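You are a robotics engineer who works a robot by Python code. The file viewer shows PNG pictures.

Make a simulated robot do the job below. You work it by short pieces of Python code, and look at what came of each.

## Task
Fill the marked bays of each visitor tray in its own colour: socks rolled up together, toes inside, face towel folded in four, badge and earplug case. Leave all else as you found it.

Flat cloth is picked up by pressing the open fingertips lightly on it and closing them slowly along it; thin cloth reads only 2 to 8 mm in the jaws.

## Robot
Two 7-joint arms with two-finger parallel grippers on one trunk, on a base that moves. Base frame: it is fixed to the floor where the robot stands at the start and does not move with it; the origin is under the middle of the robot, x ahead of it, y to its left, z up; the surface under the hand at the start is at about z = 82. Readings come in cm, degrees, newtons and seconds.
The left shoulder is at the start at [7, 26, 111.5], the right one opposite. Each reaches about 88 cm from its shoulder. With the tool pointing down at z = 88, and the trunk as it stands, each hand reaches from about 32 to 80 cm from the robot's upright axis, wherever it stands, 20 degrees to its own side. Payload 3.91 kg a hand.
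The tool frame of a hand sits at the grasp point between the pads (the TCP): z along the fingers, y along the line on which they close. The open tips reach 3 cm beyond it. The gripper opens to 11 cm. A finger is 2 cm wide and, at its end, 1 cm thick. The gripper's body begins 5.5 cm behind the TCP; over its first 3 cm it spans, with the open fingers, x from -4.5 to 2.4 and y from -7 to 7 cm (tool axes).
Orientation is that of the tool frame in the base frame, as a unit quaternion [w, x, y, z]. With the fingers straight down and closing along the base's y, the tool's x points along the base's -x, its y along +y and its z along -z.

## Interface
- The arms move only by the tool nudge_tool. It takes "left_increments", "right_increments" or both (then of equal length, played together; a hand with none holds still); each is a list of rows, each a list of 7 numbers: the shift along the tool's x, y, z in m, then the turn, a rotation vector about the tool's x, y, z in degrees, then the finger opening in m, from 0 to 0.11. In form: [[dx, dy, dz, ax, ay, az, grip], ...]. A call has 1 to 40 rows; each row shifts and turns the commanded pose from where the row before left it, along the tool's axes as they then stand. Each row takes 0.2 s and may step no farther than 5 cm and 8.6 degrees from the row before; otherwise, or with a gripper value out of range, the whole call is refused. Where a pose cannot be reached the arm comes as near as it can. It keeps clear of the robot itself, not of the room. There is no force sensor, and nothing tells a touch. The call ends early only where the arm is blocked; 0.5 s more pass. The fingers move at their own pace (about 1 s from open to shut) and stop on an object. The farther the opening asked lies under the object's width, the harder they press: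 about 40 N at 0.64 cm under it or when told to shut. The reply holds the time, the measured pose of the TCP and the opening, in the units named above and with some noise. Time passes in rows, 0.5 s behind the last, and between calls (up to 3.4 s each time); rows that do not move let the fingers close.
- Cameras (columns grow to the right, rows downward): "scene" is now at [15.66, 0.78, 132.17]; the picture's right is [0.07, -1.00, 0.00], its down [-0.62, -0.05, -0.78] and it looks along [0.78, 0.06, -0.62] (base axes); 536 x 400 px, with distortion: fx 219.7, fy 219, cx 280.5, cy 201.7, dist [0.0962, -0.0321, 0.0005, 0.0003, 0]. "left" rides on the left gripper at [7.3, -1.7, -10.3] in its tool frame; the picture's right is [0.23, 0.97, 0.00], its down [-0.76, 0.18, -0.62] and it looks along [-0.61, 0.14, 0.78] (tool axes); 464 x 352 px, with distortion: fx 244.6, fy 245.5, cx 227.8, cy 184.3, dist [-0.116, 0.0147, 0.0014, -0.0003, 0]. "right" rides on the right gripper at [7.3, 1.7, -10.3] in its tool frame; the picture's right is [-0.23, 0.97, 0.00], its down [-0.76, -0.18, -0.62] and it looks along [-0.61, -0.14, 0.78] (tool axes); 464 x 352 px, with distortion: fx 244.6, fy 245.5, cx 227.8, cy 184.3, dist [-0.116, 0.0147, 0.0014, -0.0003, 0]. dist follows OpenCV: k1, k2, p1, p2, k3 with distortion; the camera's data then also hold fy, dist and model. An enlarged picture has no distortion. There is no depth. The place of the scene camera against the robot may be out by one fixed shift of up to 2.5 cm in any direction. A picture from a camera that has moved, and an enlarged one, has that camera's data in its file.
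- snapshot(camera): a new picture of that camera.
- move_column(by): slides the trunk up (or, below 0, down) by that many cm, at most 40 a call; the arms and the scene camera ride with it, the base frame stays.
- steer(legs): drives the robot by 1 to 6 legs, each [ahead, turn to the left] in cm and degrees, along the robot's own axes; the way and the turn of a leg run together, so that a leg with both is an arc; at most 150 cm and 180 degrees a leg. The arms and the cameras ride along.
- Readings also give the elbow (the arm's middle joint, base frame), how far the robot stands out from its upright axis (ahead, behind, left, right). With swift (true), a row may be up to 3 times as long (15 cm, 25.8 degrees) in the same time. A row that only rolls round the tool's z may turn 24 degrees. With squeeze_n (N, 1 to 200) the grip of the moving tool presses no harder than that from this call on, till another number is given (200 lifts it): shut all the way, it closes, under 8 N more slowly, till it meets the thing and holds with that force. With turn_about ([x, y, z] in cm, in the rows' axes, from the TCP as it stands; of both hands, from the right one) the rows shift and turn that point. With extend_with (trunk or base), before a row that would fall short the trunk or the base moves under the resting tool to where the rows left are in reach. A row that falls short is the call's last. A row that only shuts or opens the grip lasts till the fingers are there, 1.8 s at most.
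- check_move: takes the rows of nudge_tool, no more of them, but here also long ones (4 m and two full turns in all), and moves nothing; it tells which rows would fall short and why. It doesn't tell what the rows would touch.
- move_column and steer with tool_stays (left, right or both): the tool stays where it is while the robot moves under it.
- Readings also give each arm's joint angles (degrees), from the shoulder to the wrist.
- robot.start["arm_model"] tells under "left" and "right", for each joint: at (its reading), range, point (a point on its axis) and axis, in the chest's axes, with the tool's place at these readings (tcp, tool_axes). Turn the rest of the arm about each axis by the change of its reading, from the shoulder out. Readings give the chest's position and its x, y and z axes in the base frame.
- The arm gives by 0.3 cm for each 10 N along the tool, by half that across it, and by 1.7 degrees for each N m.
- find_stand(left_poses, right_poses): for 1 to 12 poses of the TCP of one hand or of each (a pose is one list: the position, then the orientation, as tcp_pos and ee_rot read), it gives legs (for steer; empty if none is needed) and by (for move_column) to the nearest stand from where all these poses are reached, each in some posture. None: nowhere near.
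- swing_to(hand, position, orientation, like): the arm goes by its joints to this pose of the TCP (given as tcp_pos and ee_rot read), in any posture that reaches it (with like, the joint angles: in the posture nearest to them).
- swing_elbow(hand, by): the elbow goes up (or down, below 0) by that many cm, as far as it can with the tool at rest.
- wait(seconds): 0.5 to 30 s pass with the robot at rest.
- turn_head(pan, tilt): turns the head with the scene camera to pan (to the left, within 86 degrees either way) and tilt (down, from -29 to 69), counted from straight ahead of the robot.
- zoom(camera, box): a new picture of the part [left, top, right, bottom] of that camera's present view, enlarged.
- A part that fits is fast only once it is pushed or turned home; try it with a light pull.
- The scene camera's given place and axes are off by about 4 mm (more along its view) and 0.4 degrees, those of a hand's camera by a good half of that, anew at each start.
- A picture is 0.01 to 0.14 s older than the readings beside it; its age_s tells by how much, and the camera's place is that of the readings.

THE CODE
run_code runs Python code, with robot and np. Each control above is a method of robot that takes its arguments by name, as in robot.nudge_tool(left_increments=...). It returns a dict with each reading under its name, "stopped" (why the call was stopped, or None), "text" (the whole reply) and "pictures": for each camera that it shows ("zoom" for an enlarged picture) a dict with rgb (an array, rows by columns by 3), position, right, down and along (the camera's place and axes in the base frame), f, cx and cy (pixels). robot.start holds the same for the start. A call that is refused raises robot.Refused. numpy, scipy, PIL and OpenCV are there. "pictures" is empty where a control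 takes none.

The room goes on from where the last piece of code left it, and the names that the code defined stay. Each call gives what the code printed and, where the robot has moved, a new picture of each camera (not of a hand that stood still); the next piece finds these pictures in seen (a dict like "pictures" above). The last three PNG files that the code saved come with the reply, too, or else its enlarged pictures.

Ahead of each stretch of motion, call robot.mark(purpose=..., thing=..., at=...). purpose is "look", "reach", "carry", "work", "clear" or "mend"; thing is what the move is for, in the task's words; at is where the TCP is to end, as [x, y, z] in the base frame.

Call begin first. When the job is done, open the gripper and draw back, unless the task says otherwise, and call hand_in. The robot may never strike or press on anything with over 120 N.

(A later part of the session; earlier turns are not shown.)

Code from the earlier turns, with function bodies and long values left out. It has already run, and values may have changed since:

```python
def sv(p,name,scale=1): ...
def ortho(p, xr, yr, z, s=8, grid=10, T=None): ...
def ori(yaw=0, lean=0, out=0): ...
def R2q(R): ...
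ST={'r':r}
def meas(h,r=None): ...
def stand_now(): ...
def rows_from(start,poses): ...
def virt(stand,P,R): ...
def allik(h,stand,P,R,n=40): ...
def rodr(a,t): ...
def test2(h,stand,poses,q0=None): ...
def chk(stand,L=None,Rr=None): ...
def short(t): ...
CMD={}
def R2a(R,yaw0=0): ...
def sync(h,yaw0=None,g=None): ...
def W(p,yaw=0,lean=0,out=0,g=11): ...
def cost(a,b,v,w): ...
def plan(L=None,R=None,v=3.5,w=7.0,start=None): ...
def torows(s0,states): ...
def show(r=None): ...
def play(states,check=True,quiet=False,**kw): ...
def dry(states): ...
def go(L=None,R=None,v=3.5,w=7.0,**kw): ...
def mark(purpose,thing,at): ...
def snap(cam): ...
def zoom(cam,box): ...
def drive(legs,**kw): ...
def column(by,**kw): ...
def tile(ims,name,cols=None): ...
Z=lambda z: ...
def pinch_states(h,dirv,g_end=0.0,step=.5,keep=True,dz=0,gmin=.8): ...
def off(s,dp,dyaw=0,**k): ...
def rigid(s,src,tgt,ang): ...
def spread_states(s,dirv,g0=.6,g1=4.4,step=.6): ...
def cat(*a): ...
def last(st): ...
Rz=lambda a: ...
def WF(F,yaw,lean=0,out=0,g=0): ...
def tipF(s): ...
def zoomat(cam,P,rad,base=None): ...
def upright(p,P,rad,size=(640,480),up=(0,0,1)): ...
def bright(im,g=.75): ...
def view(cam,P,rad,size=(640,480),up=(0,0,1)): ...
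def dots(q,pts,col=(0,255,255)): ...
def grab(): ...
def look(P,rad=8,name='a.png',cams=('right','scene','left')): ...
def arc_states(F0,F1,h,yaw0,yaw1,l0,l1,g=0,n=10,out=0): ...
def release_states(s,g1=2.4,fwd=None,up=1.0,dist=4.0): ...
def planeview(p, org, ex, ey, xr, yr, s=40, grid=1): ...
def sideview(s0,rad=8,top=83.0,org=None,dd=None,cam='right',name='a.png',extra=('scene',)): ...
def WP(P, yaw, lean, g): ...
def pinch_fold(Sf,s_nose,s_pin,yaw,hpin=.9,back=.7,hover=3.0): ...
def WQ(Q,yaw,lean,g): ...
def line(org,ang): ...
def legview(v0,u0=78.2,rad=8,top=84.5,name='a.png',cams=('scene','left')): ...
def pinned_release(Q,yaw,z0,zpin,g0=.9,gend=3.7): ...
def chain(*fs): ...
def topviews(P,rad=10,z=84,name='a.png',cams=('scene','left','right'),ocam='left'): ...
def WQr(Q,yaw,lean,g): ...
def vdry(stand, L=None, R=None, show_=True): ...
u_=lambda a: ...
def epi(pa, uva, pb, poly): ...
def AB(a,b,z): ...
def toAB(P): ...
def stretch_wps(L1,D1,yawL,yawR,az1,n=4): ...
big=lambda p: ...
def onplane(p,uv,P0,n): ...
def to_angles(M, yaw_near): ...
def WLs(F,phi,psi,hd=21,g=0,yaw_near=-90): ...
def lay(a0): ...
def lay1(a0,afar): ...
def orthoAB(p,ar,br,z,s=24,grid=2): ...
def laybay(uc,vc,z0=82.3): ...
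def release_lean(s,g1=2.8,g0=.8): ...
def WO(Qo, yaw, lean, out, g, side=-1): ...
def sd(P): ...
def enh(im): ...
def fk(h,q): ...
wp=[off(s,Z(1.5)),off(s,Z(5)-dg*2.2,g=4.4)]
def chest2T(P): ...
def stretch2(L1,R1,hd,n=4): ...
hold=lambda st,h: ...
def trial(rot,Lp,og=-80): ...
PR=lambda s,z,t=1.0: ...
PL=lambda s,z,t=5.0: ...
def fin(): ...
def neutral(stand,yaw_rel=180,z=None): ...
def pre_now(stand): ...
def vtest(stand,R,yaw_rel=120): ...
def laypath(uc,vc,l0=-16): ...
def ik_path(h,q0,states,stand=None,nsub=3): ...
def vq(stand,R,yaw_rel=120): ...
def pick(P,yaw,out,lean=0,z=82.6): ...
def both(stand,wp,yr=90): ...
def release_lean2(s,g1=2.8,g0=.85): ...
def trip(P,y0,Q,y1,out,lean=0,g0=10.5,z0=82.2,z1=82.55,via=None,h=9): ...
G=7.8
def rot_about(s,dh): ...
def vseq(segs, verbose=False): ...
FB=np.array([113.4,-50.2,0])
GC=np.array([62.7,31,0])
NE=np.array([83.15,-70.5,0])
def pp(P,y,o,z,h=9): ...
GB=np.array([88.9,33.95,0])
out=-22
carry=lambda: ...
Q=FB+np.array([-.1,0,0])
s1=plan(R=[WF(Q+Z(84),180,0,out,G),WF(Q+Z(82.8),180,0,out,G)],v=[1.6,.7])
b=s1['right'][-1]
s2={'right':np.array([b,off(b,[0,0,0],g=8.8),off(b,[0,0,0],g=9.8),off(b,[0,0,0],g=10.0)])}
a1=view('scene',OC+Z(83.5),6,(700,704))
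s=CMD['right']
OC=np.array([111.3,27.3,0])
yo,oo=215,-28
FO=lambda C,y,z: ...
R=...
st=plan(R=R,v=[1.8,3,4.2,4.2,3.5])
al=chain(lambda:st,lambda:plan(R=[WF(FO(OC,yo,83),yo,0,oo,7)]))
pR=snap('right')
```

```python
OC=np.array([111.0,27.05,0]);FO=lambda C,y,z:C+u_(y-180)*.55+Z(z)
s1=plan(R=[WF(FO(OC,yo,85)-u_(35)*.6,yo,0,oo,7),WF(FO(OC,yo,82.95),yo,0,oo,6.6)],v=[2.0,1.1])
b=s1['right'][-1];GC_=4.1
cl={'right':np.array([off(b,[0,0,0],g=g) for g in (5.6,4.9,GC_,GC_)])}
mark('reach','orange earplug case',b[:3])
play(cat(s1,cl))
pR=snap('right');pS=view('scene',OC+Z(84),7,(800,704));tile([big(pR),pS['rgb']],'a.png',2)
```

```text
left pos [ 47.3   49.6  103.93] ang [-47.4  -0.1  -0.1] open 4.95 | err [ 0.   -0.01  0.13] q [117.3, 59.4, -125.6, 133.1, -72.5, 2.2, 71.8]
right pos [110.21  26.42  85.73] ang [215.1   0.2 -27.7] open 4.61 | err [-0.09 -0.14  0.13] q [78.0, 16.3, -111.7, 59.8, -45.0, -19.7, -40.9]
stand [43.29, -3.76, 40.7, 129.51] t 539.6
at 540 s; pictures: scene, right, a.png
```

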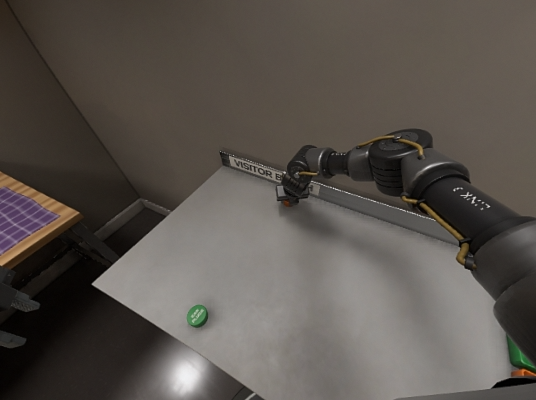

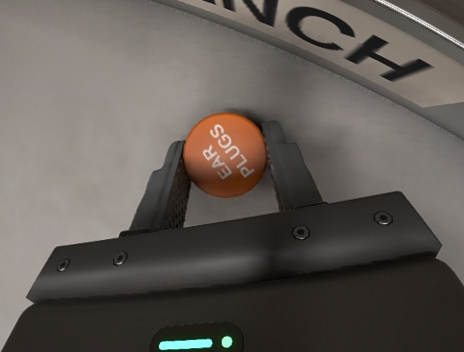

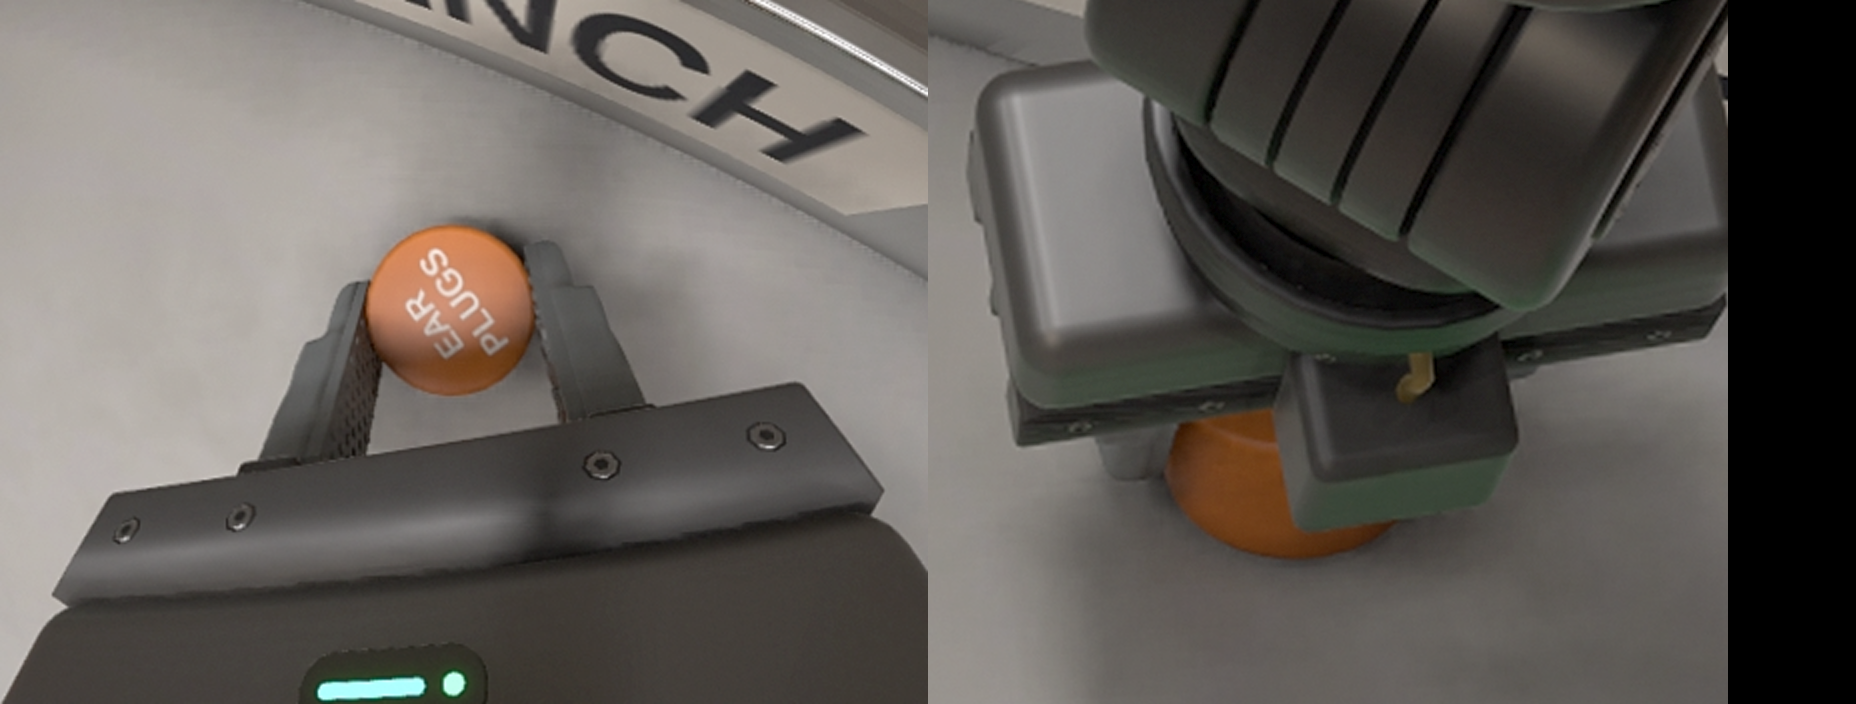

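```python
h0=stand_now()[2]
liftO=[WF(FO(OC,yo,88)-u_(35)*1.5,yo,0,oo,GC_),WF((101,12,95),205,0,oo,GC_),WF((97,-12,97),190,0,oo,GC_)]
def toNE(y=150): return [WF((90,-54,96),y+6,0,oo,GC_),WF(FO(NE,y,91)+np.array([0,2,0]),y,0,oo,GC_),WF(FO(NE,y,87.5),y,0,oo,GC_),WF(FO(NE,y,83.4),y,0,oo,GC_)]
for hd in (8,13,17):
    print(hd,'NE',vseq([(h0,liftO),(hd,toNE())]))
for hd in (13,17,22,26):
    for y,o in ((280,-32),(295,-35)):
        print(hd,y,'GC',vseq([(h0,liftO[:2]),(hd,[WF((85,5,98),240,0,-30)]+pp(GC,y,o,82.95)[:2])]))
```

```text
8 NE  row 11, 12, 13 (row 11: joint 3, 4 at its end; short by 1.5 cm and 1.0 degrees; another posture of the arm reaches the la n=25/24 q4min 62 q2 17..146 q7 -110..42 err 4.1
13 NE  row 11, 12, 13 (row 11: joint 3, 4 at its end; short by 2.2 cm and 1.0 degrees; another posture of the arm reaches the la n=25/24 q4min 62 q2 17..147 q7 -111..41 err 4.1
17 NE  row 11, 12, 13 (row 11: joint 3, 4 at its end; short by 3.4 cm and 2.0 degrees; another posture of the arm reaches the la n=25/24 q4min 62 q2 17..147 q7 -109..41 err 4.1
13 280 GC  row 27, 30, 31 (row 27: the arm would meet the robot's body; short by 1.6 cm and 1.0 degrees; the last pose is in reach w n=32/31 q4min 62 q2 -23..33 q7 -101..18 err 0.9
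13 295 GC OK n=32/31 q4min 62 q2 -21..33 q7 -110..19 err 0.0
17 280 GC OK n=32/31 q4min 62 q2 -21..33 q7 -87..18 err 0.0
17 295 GC OK n=31/30 q4min 62 q2 -17..33 q7 -108..19 err 0.0
22 280 GC OK n=31/30 q4min 62 q2 -18..33 q7 -85..18 err 0.0
22 295 GC OK n=30/29 q4min 62 q2 -13..33 q7 -107..18 err 0.0
26 280 GC OK n=30/29 q4min 62 q2 -14..33 q7 -87..18 err 0.0
26 295 GC OK n=30/29 q4min 62 q2 -10..33 q7 -110..18 err 0.0
at 540 s; pictures: scene
```

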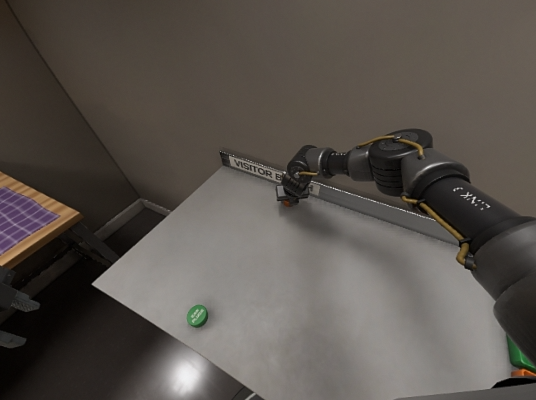

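```python
liftO=[WF(FO(OC,yo,88)-u_(35)*1.5,yo,0,oo,GC_),WF((104,12,95),207,0,oo,GC_)]
def toNE(y=150): return [WF((100,-44,96),y+14,0,oo,GC_),WF((89,-65,93),y+2,0,oo,GC_),WF(FO(NE,y,87.5),y,0,oo,GC_),WF(FO(NE,y,83.4),y,0,oo,GC_)]
for hd in (8,13,17):
    print(hd,'NE',vseq([(h0,liftO),(hd,toNE())]))
```

```text
8 NE OK n=23/22 q4min 62 q2 17..103 q7 -61..-0 err 0.0
13 NE OK n=24/23 q4min 62 q2 17..112 q7 -66..0 err 0.0
17 NE OK n=25/24 q4min 62 q2 17..121 q7 -73..2 err 0.0
at 540 s; pictures: scene
```

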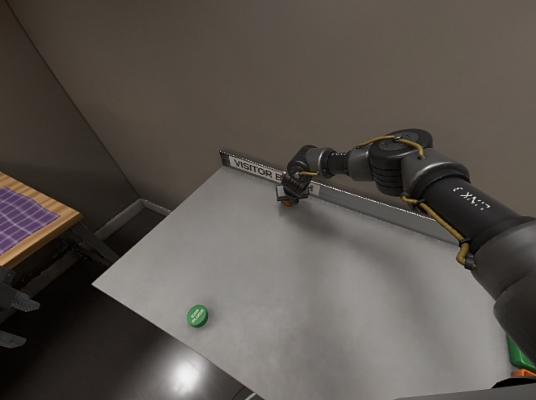

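```python
u0,v0,h0,_=stand_now();c0=np.array([u0,v0,0]);sl=CMD['left']
Lp=W(c0+32*u_(h0)+50*u_(h0+90)+Z(105),sl[3]+10,0,0,5)
st=plan(R=liftO,L=[sl+(Lp-sl)*.25,Lp],v=[2.2,3.5]);dry(st)
mark('carry','orange earplug case',WF(FO(NE,150,83.4),150,0,oo)[:3])
play(st,quiet=True)
drive([[0,-23]])
ST['r']=robot.turn_head(pan=-42,tilt=48)
CMD['right'][6]=GC_
wp=toNE();st=plan(R=wp[:3],v=[4,3.6,2.2]);dry(chain(lambda:st,lambda:plan(R=wp[3:])))
play(st)
pR=snap('right')
tile([big(pR),bright(ortho(pR,(74,92),(-83,-58),85,s=36,grid=1))],'a.png',2);print(pR['position'])
```

```text
10 rows left hand would fall short: row 10 (row 10: joint 3, 5 at its end; short by 0.8 cm and 1.0 degrees; another posture of the arm reaches the last pose)
CHECK FAILED 0 left hand would fall short: row 10 (row 10: joint 3, 5 at its end; short by 0.8 cm and 1.0 degrees; another posture of the arm reaches the last pose)
Traceback (most recent call last):
  File "code200", line 5, in <module>
    play(st,quiet=True)
    ~~~~^^^^^^^^^^^^^^^
  File "code13", line 55, in play
    print('CHECK FAILED',i,short(c['text']));raise RuntimeError('unreachable')
                                             ^^^^^^^^^^^^^^^^^^^^^^^^^^^^^^^^^
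RuntimeError: unreachable
at 540 s; pictures: scene
```

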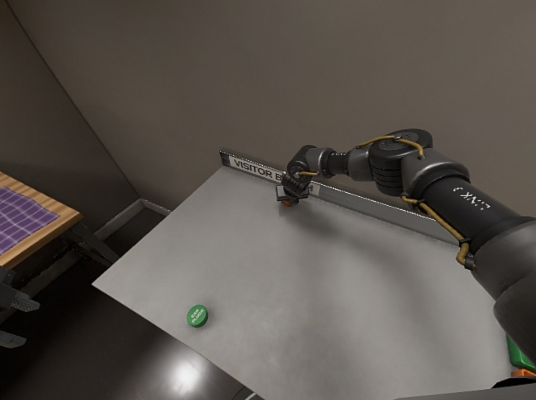

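```python
Lp=W(c0+39*u_(h0)+53*u_(h0+90)+Z(106),sl[3]+10,0,0,5)
st=plan(R=liftO,L=[sl+(Lp-sl)*.25,Lp],v=[2.2,3.5]);dry(st)
mark('carry','orange earplug case',WF(FO(NE,150,83.4),150,0,oo)[:3])
play(st,quiet=True)
drive([[0,-23]])
ST['r']=robot.turn_head(pan=-42,tilt=48)
CMD['right'][6]=GC_
wp=toNE();st=plan(R=wp[:3],v=[4,3.6,2.2]);dry(chain(lambda:st,lambda:plan(R=wp[3:])))
play(st)
pR=snap('right')
tile([big(pR),bright(ortho(pR,(74,92),(-83,-58),85,s=36,grid=1))],'a.png',2);print(pR['position'])
```

```text
10 rows every row is in reach
left pos [ 64.05  58.54 106.17] ang [-60.4  -0.2   0.1] open 4.95 | err [0. 0. 0.] q [128.8, 75.4, -130.9, 111.9, -83.9, 7.5, 45.3]
right pos [103.91 -12.79  97.79] ang [184.1  -0.  -27.8] open 4.61 | err [0. 0. 0.] q [92.7, 36.3, -110.1, 113.2, -71.8, -33.1, -0.5]
stand [43.19, -3.78, 17.7, 129.07] t 544.4
25 rows every row is in reach
left pos [ 64.2   58.57 106.13] ang [-60.4  -0.2   0.1] open 4.95 | err [ 0.14  0.02 -0.04] q [128.8, 75.4, -131.0, 111.9, -83.9, 7.5, 45.3]
right pos [ 82.52 -70.22  89.98] ang [149.9   0.2 -28. ] open 4.61 | err [ 0.11 -0.15 -0.17] q [100.2, 123.8, -125.7, 101.0, -37.1, -21.0, -73.0]
stand [43.21, -3.87, 17.7, 129.08] t 550.3
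[ 83.09417616 -72.42415957 102.42      ]
at 550 s; pictures: scene, right, left, a.png
```

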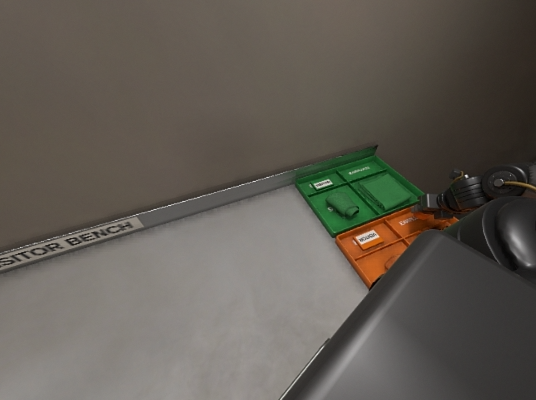

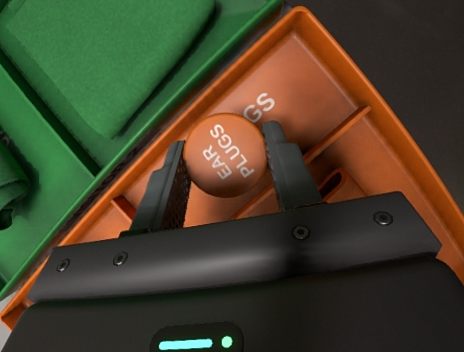

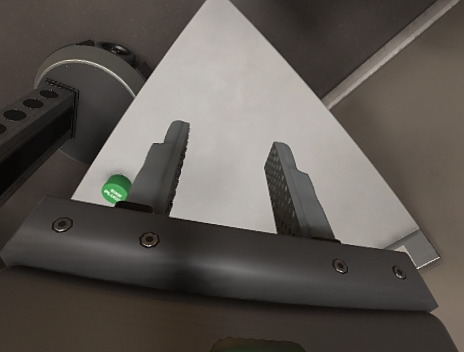

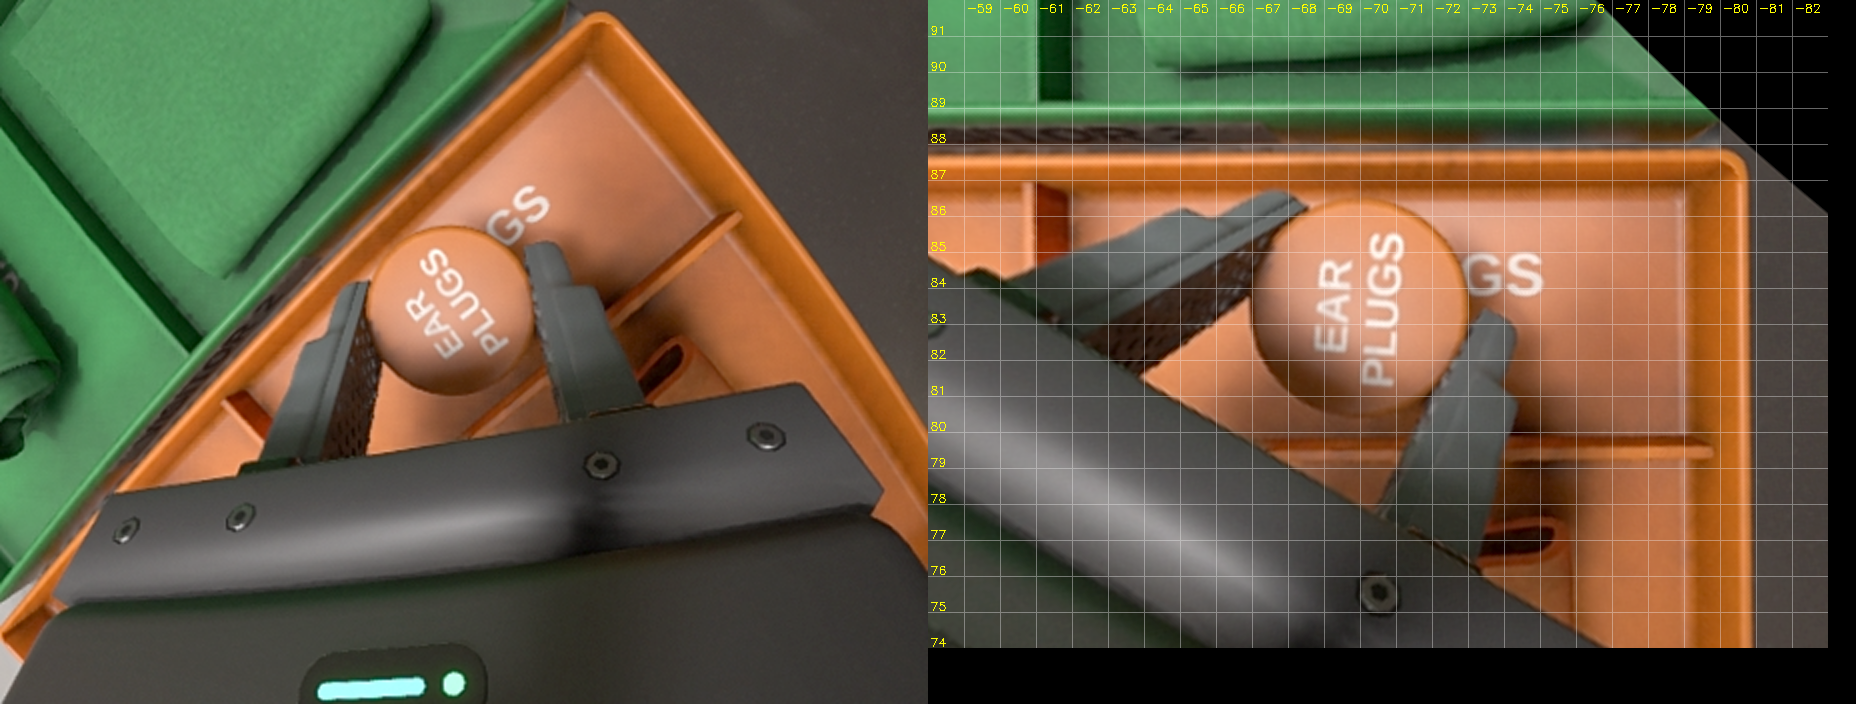

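```python
s1=plan(R=[WF(FO(NE,150,84.8),150,0,oo,GC_),WF(FO(NE,150,83.6),150,0,oo,GC_)],v=[1.5,.7])
b=s1['right'][-1]
s2={'right':np.array([b,off(b,[0,0,0],g=5.0),off(b,[0,0,0],g=5.8),off(b,[0,0,0],g=5.8)])}
play(cat(s1,s2))
pR=snap('right');a3=view('left',GC+Z(84),6,(700,704))
tile([big(pR),a3['rgb'],ortho(a3,(56,69),(24,37),84.8,s=50,grid=1)],'a.png',2)
```

```text
left pos [ 64.19  58.58 106.13] ang [-60.4  -0.2   0.1] open 4.95 | err [ 0.14  0.03 -0.04] q [128.8, 75.4, -131.0, 111.9, -83.9, 7.5, 45.3]
right pos [ 82.43 -70.09  86.1 ] ang [149.8  -0.2 -27.9] open 5.81 | err [ 0.03 -0.02 -0.15] q [104.7, 122.5, -135.5, 97.0, -30.3, -20.4, -75.4]
stand [43.21, -3.86, 17.7, 129.08] t 553.2
at 553 s; pictures: scene, right, a.png
```

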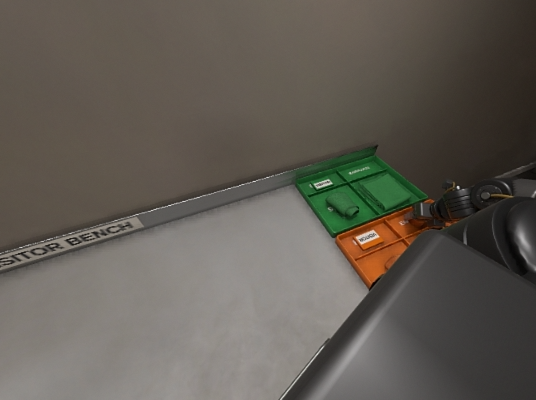

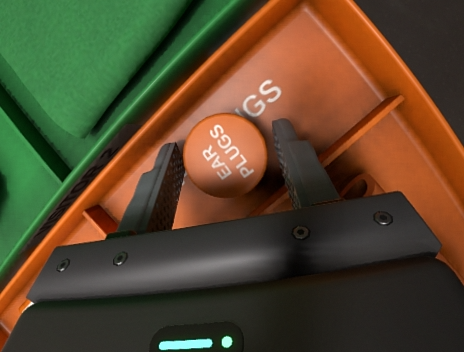

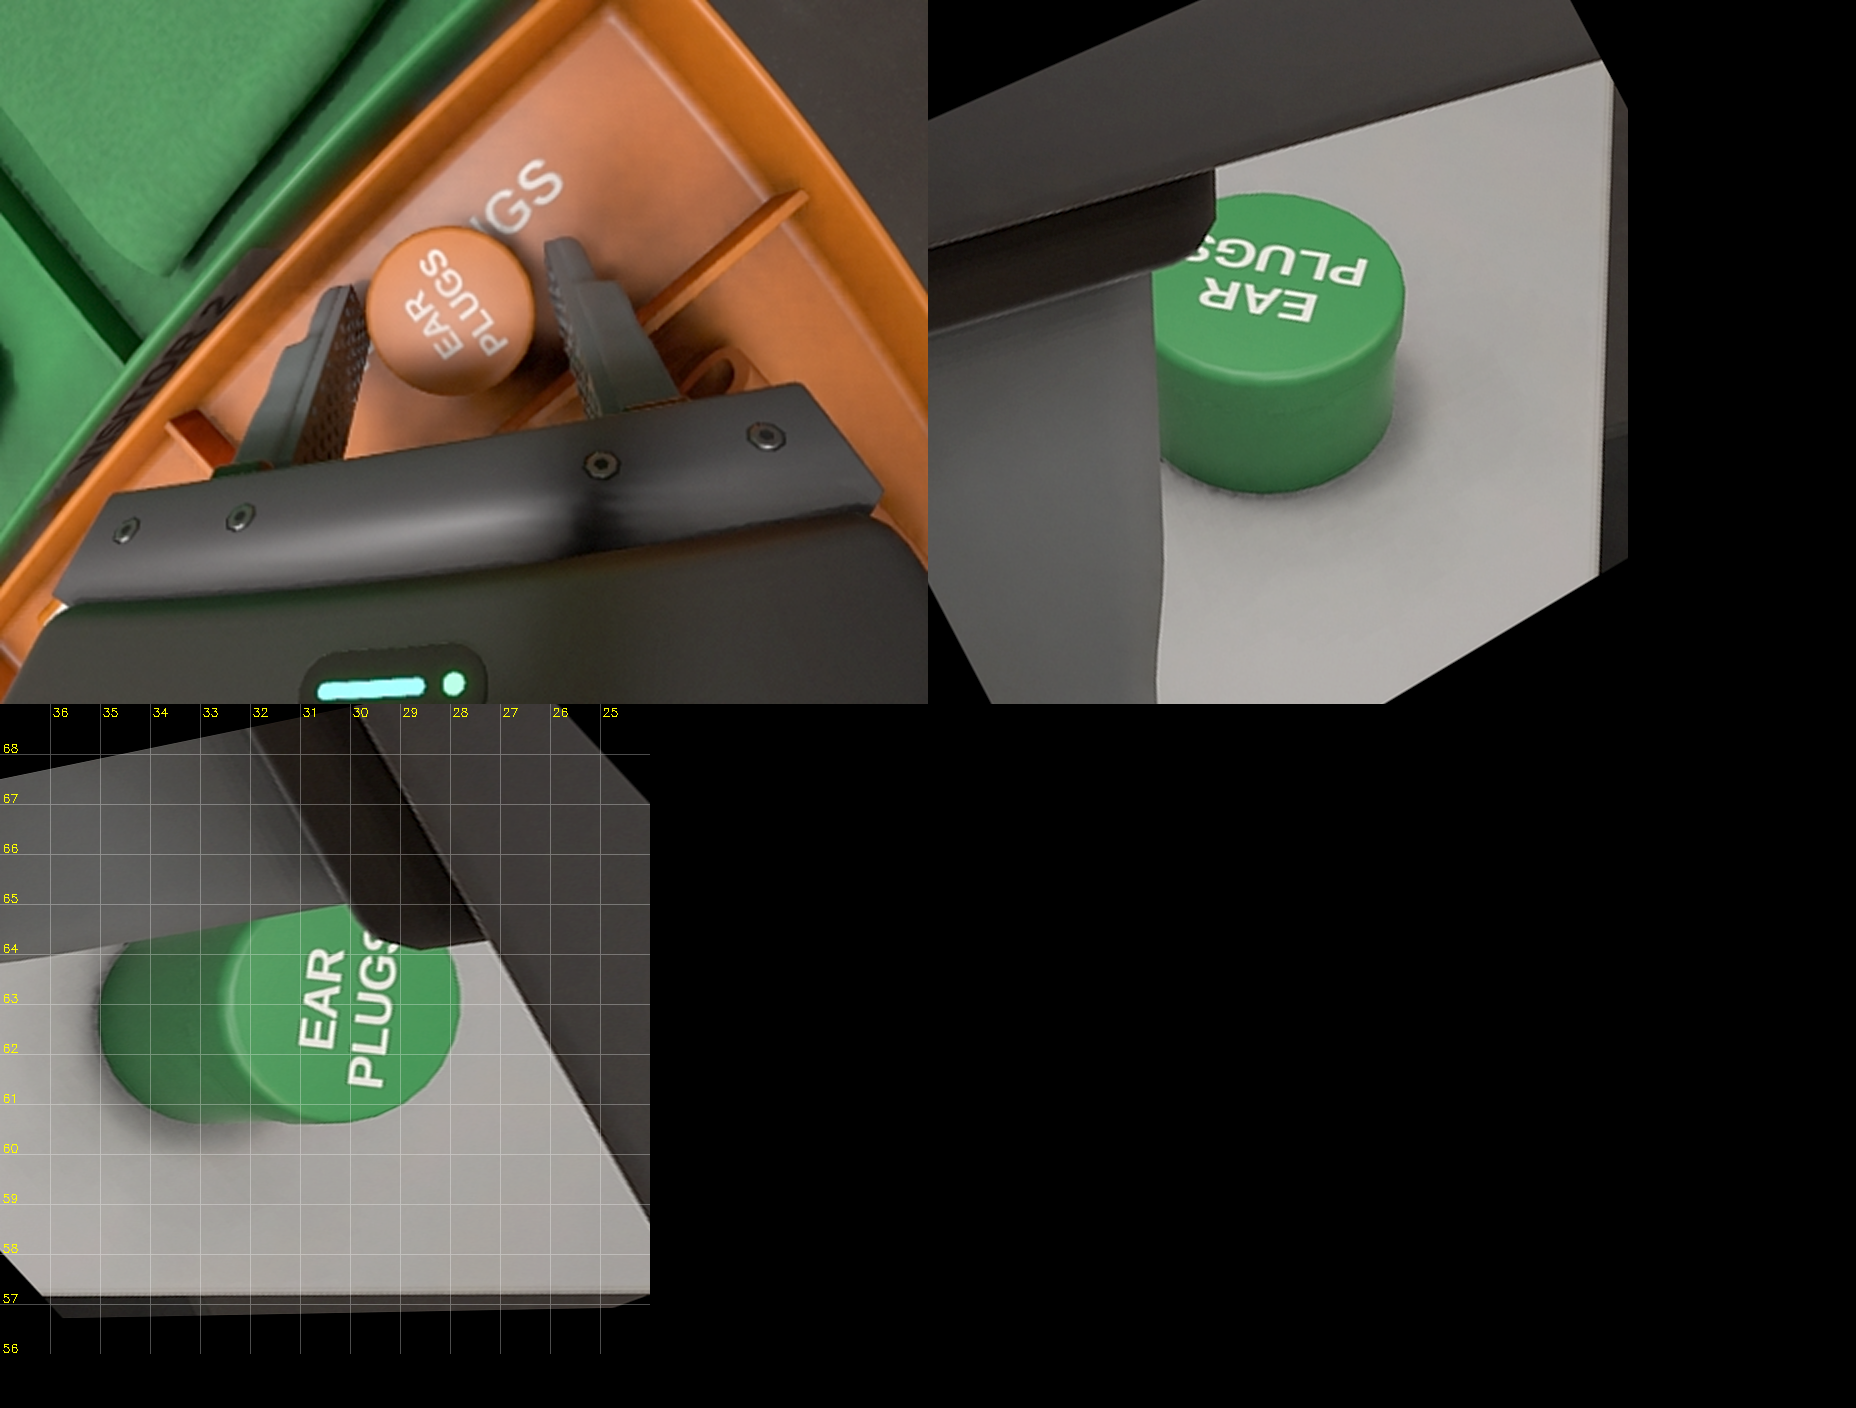

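```python
GC=np.array([63.0,30.2,0]);FE=np.array([113.15,-70.5,0]);yg,og=287,-33
s=CMD['right'];fz=ori(*s[3:6])[:,2]
R=[off(s,Z(2.5)-u_(-30)*.5),off(s,Z(8)+np.array([.5,1.5,0]),g=6.5),WF((99,-46,97),172,0,-28,7),WF((97,-10,97),222,0,-30,7),WF((78,17,94),266,0,og,7),WF(FO(GC,yg,88.5)-u_(yg-180)*1.5,yg,0,og,7)]
st=plan(R=R,v=[1.8,3,4.2,4.4,4.2,3.5],w=8)
dn=lambda:plan(R=[WF(FO(GC,yg,82.95),yg,0,og,6.6)])
back=[WF(FO(GC,yg,88)+np.array([.7,-1,0]),yg,0,og,GC_),WF((78,17,94),266,0,og,GC_),WF((98,-10,96),222,0,og,GC_),WF((108,-46,94.5),170,0,og,GC_),WF(FO(FE,145,90.5)+np.array([-1,3,0]),147,0,og,GC_),WF(FO(FE,145,87.5),145,0,og,GC_)]
a1=chain(lambda:st,dn);dry(a1)
a2=chain(lambda:a1,lambda:plan(R=back+[WF(FO(FE,145,83.4),145,0,og,GC_)],v=4.5,w=8));dry(a2)
o=ik_path('right',ST['r']['right_joint angles'],a2['right']);print(np.round(o[::6]),np.round(o[-1]))
```

```text
40 rows every row is in reach
73 rows every row is in reach
[[ 103.  122. -134.   98.  -31.  -21.  -75.    0.]
 [  91.  117. -109.  114.  -51.  -25.  -57.    0.]
 [  92.   88. -105.  127.  -63.  -31.  -36.    0.]
 [  90.   55. -104.  133.  -63.  -35.  -34.    0.]
 [  85.   25. -101.  126.  -58.  -35.  -49.    0.]
 [  78.   -2. -101.  111.  -53.  -33.  -66.    0.]
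 [  68.  -17. -103.   93.  -49.  -30.  -84.    0.]
 [  71.  -16. -103.   96.  -50.  -29.  -80.    0.]
 [  84.   14. -104.  123.  -53.  -36.  -53.    0.]
 [  88.   47. -107.  129.  -53.  -38.  -46.    0.]
 [  89.   74. -108.  122.  -51.  -36.  -44.    0.]
 [  87.   84. -109.   92.  -44.  -25.  -48.    0.]
 [  67.   68. -115.   46.  -24.   -0.  -44.    0.]] [  67.   68. -115.   46.  -24.   -0.  -44.    0.]
at 553 s; pictures: scene
```

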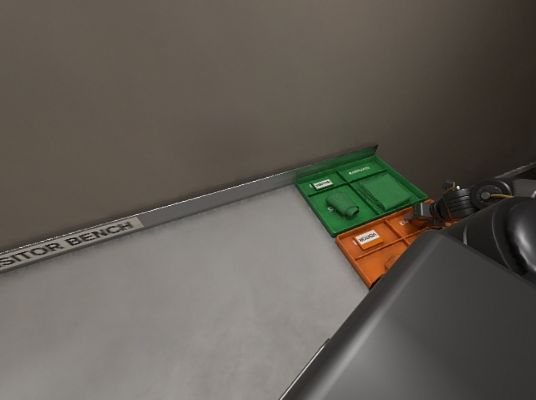

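```python
mark('reach','green earplug case',R[-1][:3])
play(st)
pR=snap('right')
tile([big(pR),bright(ortho(pR,(56,69),(24,37),84.8,s=50,grid=1))],'a.png',2);print(pR['position'])
```

```text
left pos [ 64.2   58.59 106.12] ang [-60.4  -0.2   0.1] open 4.95 | err [ 0.14  0.05 -0.05] q [129.4, 75.3, -131.6, 111.9, -83.7, 7.6, 45.3]
right pos [64.04 27.51 91.01] ang [286.9   0.3 -33.1] open 7.0 | err [ 0.29 -0.22 -0.01] q [72.0, -17.4, -106.1, 95.2, -46.8, -28.6, -79.6]
stand [43.22, -3.83, 17.7, 129.05] t 560.9
[ 65.40523177  28.38593589 103.66      ]
at 561 s; pictures: scene, right, a.png
```

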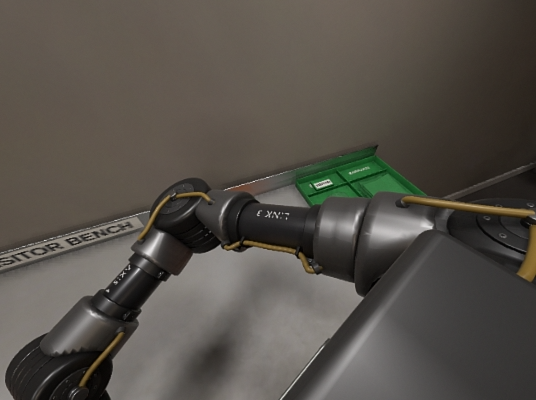

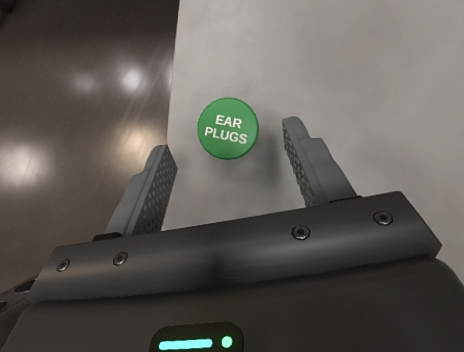

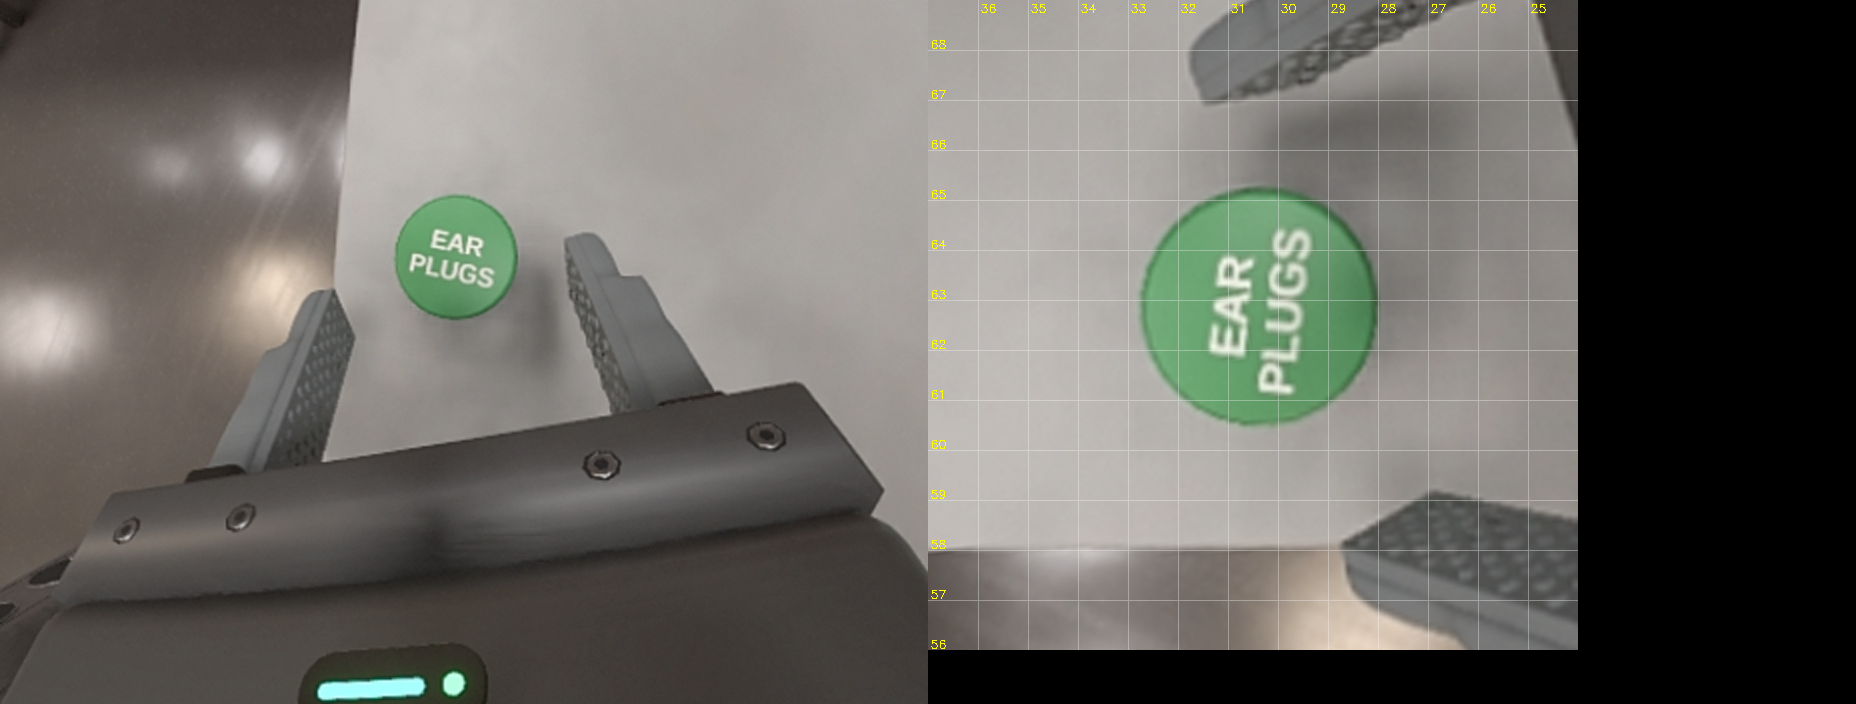

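```python
GC=np.array([62.9-.25,30.38+.25,0])
s1=plan(R=[WF(FO(GC,yg,85)-u_(yg-180)*.5,yg,0,og,7),WF(FO(GC,yg,83.05),yg,0,og,6.6)],v=[2.0,1.1])
b=s1['right'][-1]
cl={'right':np.array([off(b,[0,0,0],g=g) for g in (5.6,4.9,GC_,GC_)])}
mark('reach','green earplug case',b[:3])
play(cat(s1,cl))
pR=snap('right');a3=view('left',GC+Z(84),7,(700,704));tile([big(pR),a3['rgb']],'a.png',2)
```

```text
left pos [ 64.19  58.61 106.11] ang [-60.4  -0.2   0.1] open 4.95 | err [ 0.14  0.07 -0.06] q [129.4, 75.3, -131.6, 111.9, -83.7, 7.6, 45.3]
right pos [62.99 29.69 85.3 ] ang [286.9   0.2 -32.7] open 4.6 | err [ 0.02  0.1  -0.27] q [64.9, -20.2, -110.5, 84.0, -40.4, -27.5, -89.0]
stand [43.2, -3.82, 17.7, 129.06] t 563.4
at 563 s; pictures: scene, right, a.png
```

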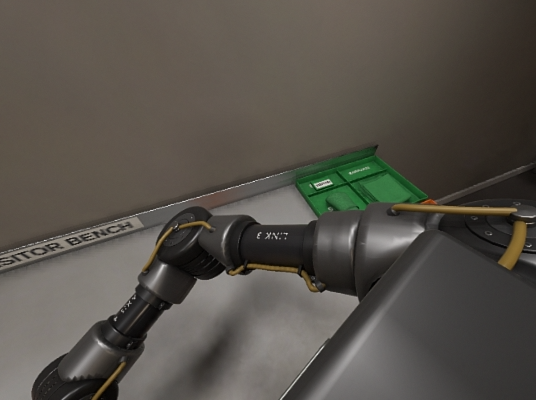

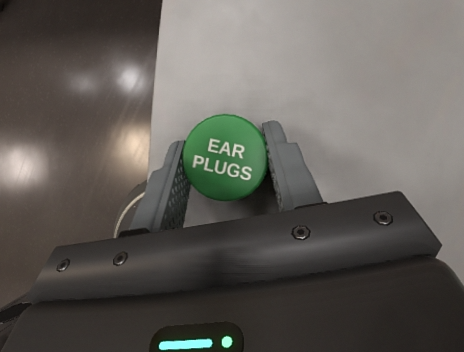

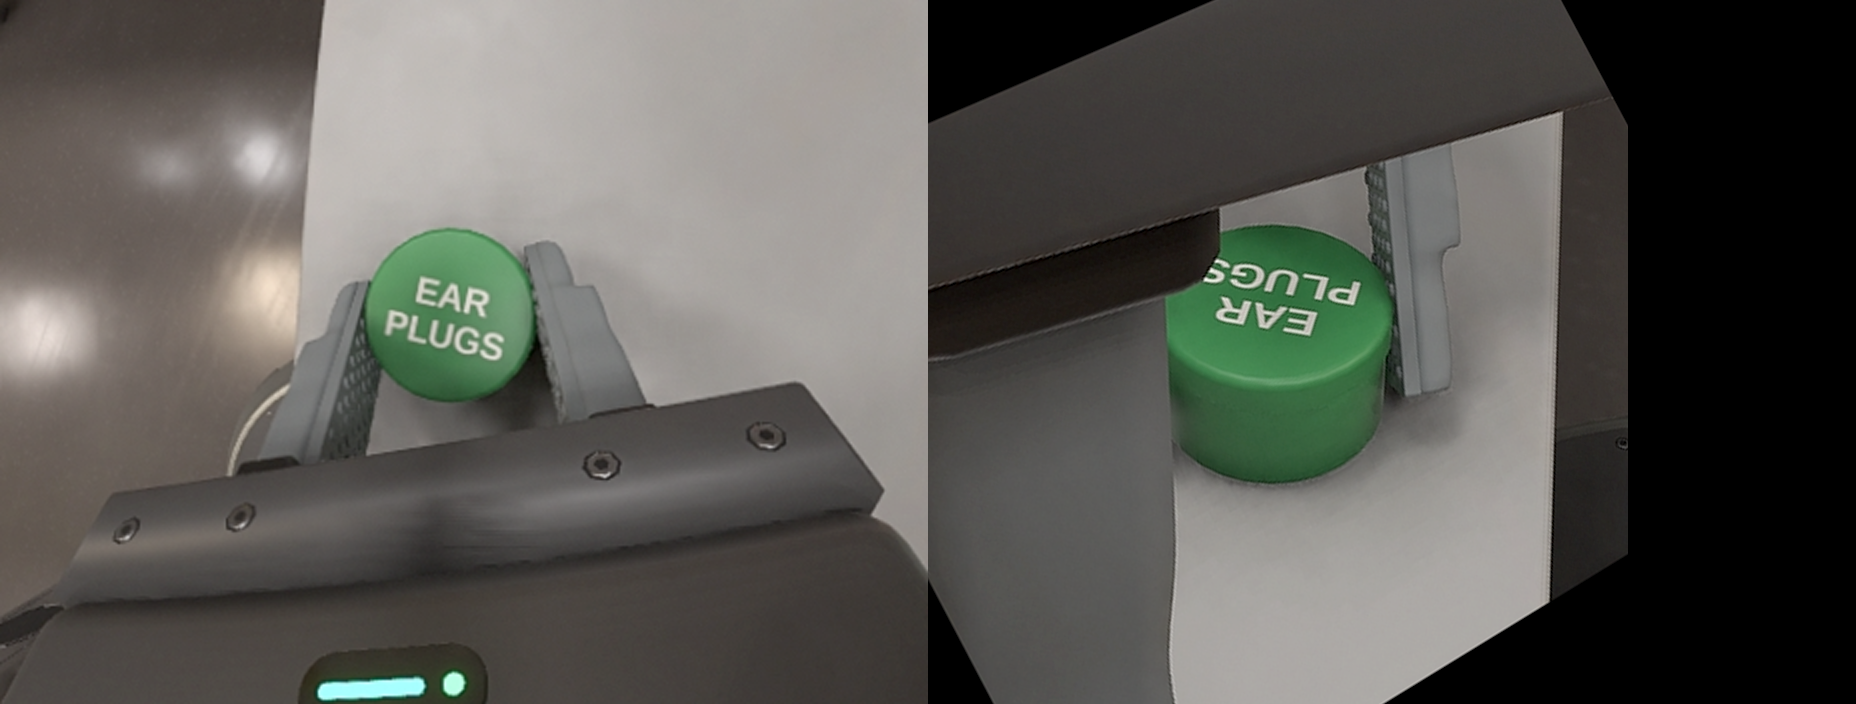

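```python
back=[WF(FO(GC,yg,88)+np.array([.7,-1,0]),yg,0,og,GC_),WF((78,17,94),266,0,og,GC_),WF((98,-10,96),222,0,og,GC_),WF((108,-46,94.5),170,0,og,GC_),WF(FO(FE,145,90.5)+np.array([-1,3,0]),147,0,og,GC_),WF(FO(FE,145,87.3),145,0,og,GC_)]
st=plan(R=back,v=[2.2,3.6,4.2,4.2,3.8,2.0],w=8);dry(st)
mark('carry','green earplug case',WF(FO(FE,145,83.2),145,0,og)[:3])
play(st)
pR=snap('right');pS=view('scene',FE+Z(85),10,(800,704))
tile([big(pR),pS['rgb'],bright(ortho(pR,(104,122),(-83,-58),85,s=36,grid=1))],'a.png',2);print(pR['position'])
```

```text
35 rows every row is in reach
left pos [ 64.19  58.58 106.13] ang [-60.4  -0.2   0.1] open 4.95 | err [ 0.14  0.03 -0.04] q [129.5, 75.3, -131.6, 111.9, -83.8, 7.7, 45.3]
right pos [112.21 -69.9   89.69] ang [144.8  -0.2 -33.1] open 4.6 | err [-0.05 -0.02 -0.13] q [70.2, 73.7, -107.3, 52.4, -31.0, -4.5, -49.6]
stand [43.2, -3.9, 17.7, 129.01] t 570.9
[111.6300837  -71.66918874 102.25      ]
at 571 s; pictures: scene, right, a.png
```

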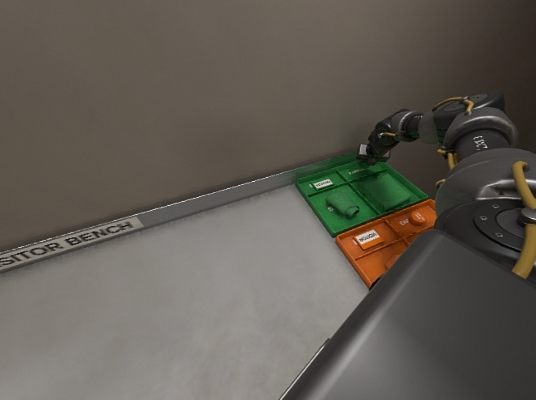

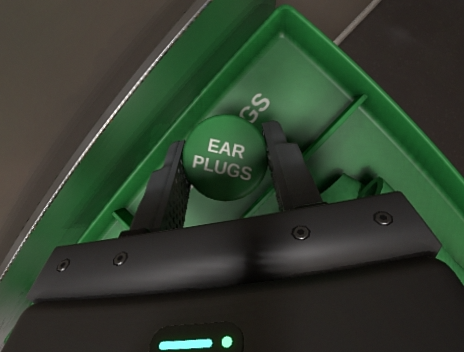

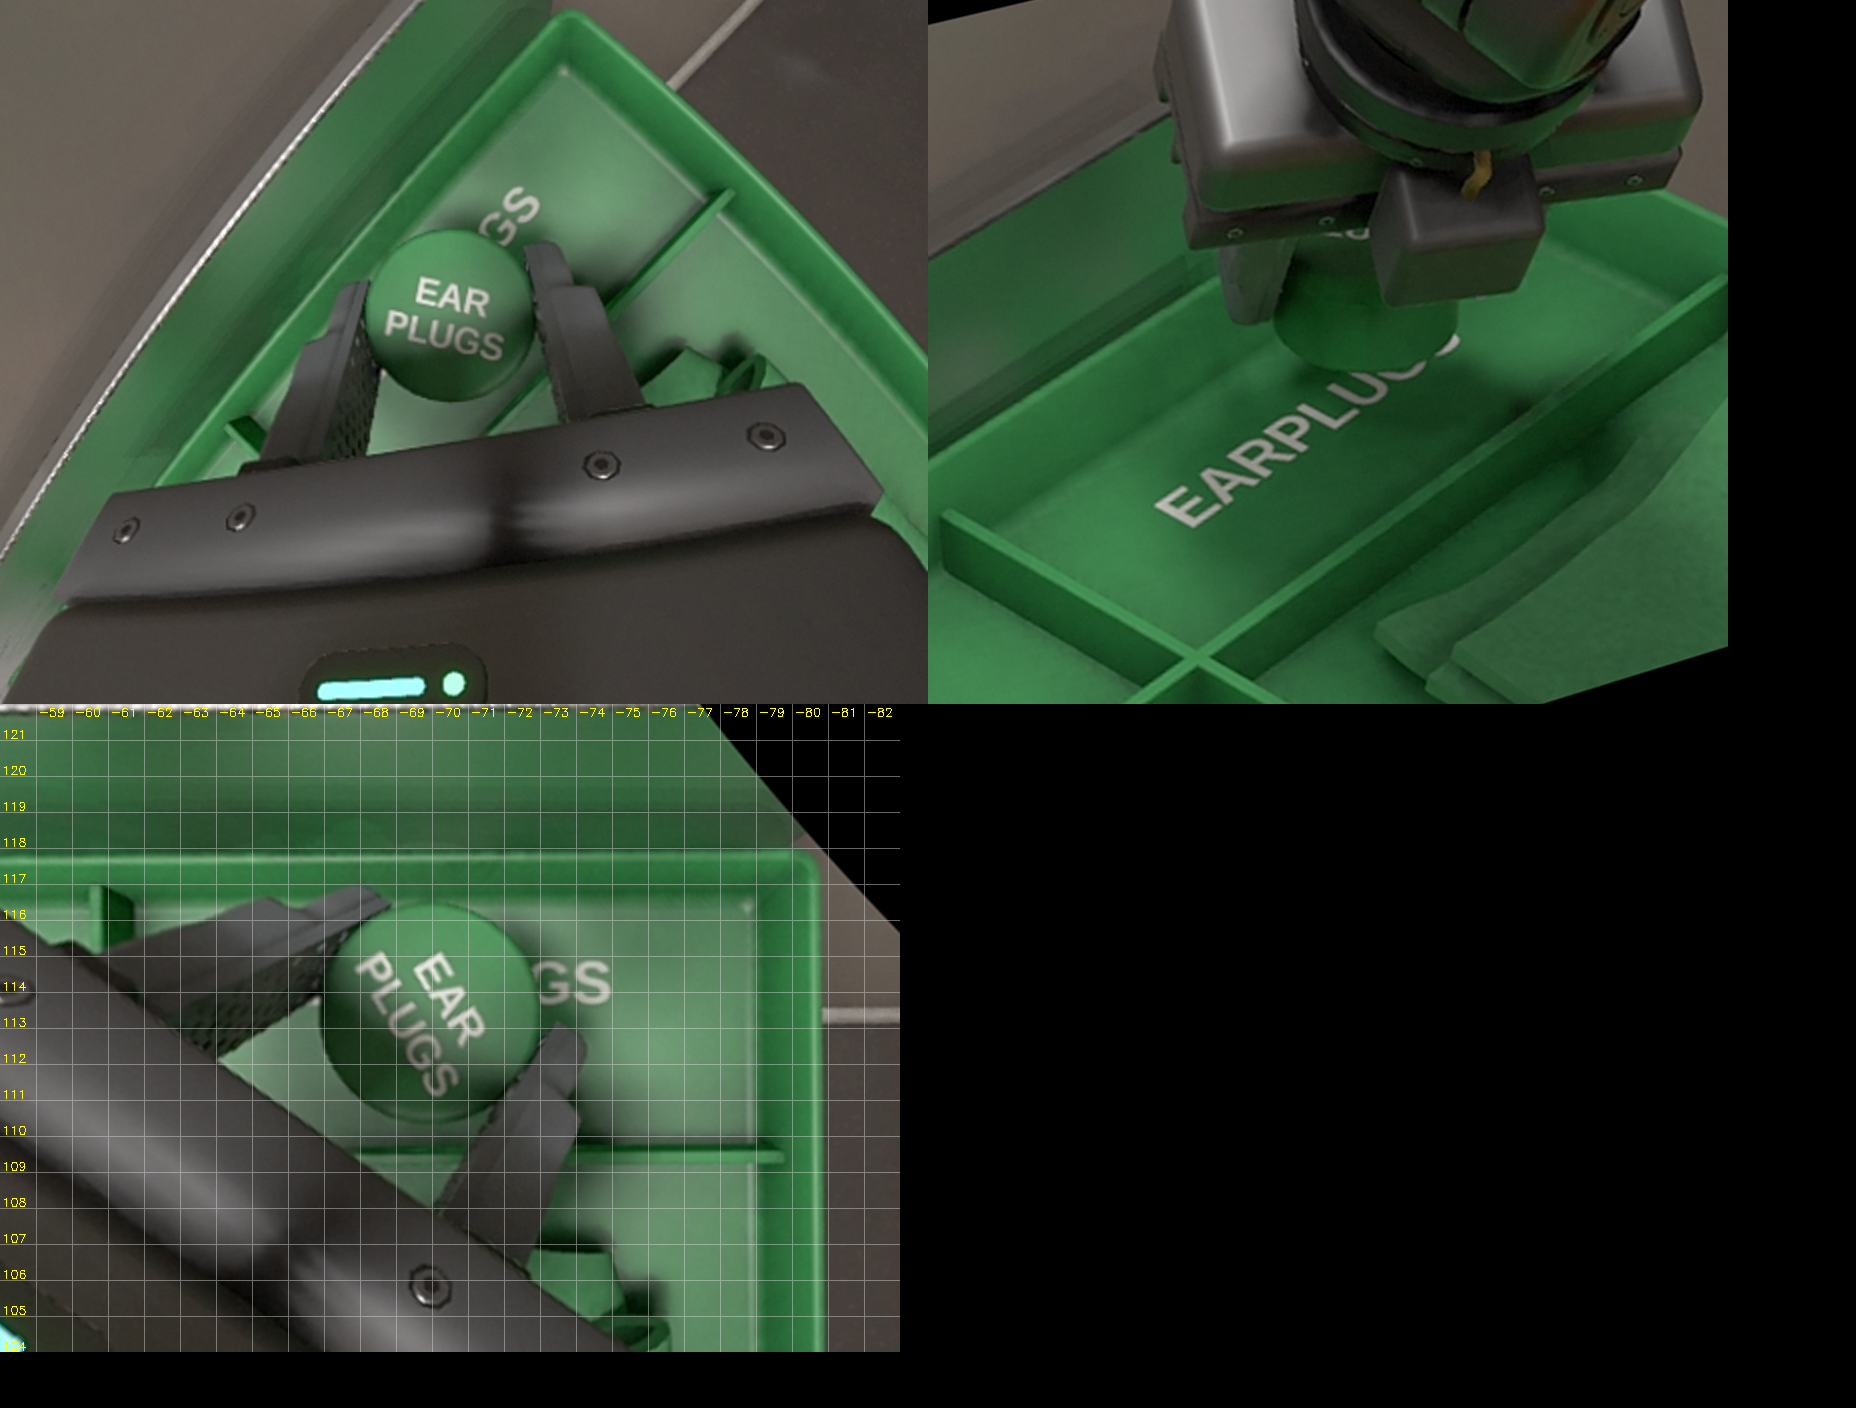

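```python
Q=FE+np.array([.3,0,0])
s1=plan(R=[WF(FO(Q,145,84.6),145,0,og,GC_),WF(FO(Q,145,83.3),145,0,og,GC_)],v=[1.5,.7])
b=s1['right'][-1]
s2={'right':np.array([b,off(b,[0,0,0],g=5.0),off(b,[0,0,0],g=5.8),off(b,[0,0,0],g=5.8)])}
play(cat(s1,s2))
pR=snap('right');sv(pR,'a.png',2)
s=CMD['right']
for end in (W((93,-48,112),175,0,0,8),W((90,-42,112),200,0,0,8),W((88,-40,110),90,0,0,8),W((90,-45,112),100,0,-10,8)):
    R=[off(s,Z(2.5)-u_(-35)*.7),off(s,Z(8)-u_(-35)*4,g=7),end]
    dry(plan(R=R,v=[1.8,3,3.8]))
```

```text
left pos [ 64.21  58.57 106.13] ang [-60.4  -0.2   0.1] open 4.95 | err [ 0.15  0.03 -0.04] q [129.5, 75.3, -131.6, 111.9, -83.8, 7.7, 45.3]
right pos [112.53 -70.1   85.81] ang [144.8  -0.2 -33.1] open 5.81 | err [-0.03 -0.22 -0.01] q [63.1, 68.3, -107.3, 43.9, -25.7, -0.2, -47.3]
stand [43.21, -3.89, 17.7, 129.01] t 573.7
14 rows every row is in reach
20 rows every row is in reach
19 rows right hand would fall short: row 13, 14, 15, 16, 17, 18, 19 (row 13: joint 3, 5 at its end; short by 3.1 cm and 6.0 degrees; another posture of the arm reaches the last pose)
16 rows every row is in reach
at 574 s; pictures: scene, right, a.png
```

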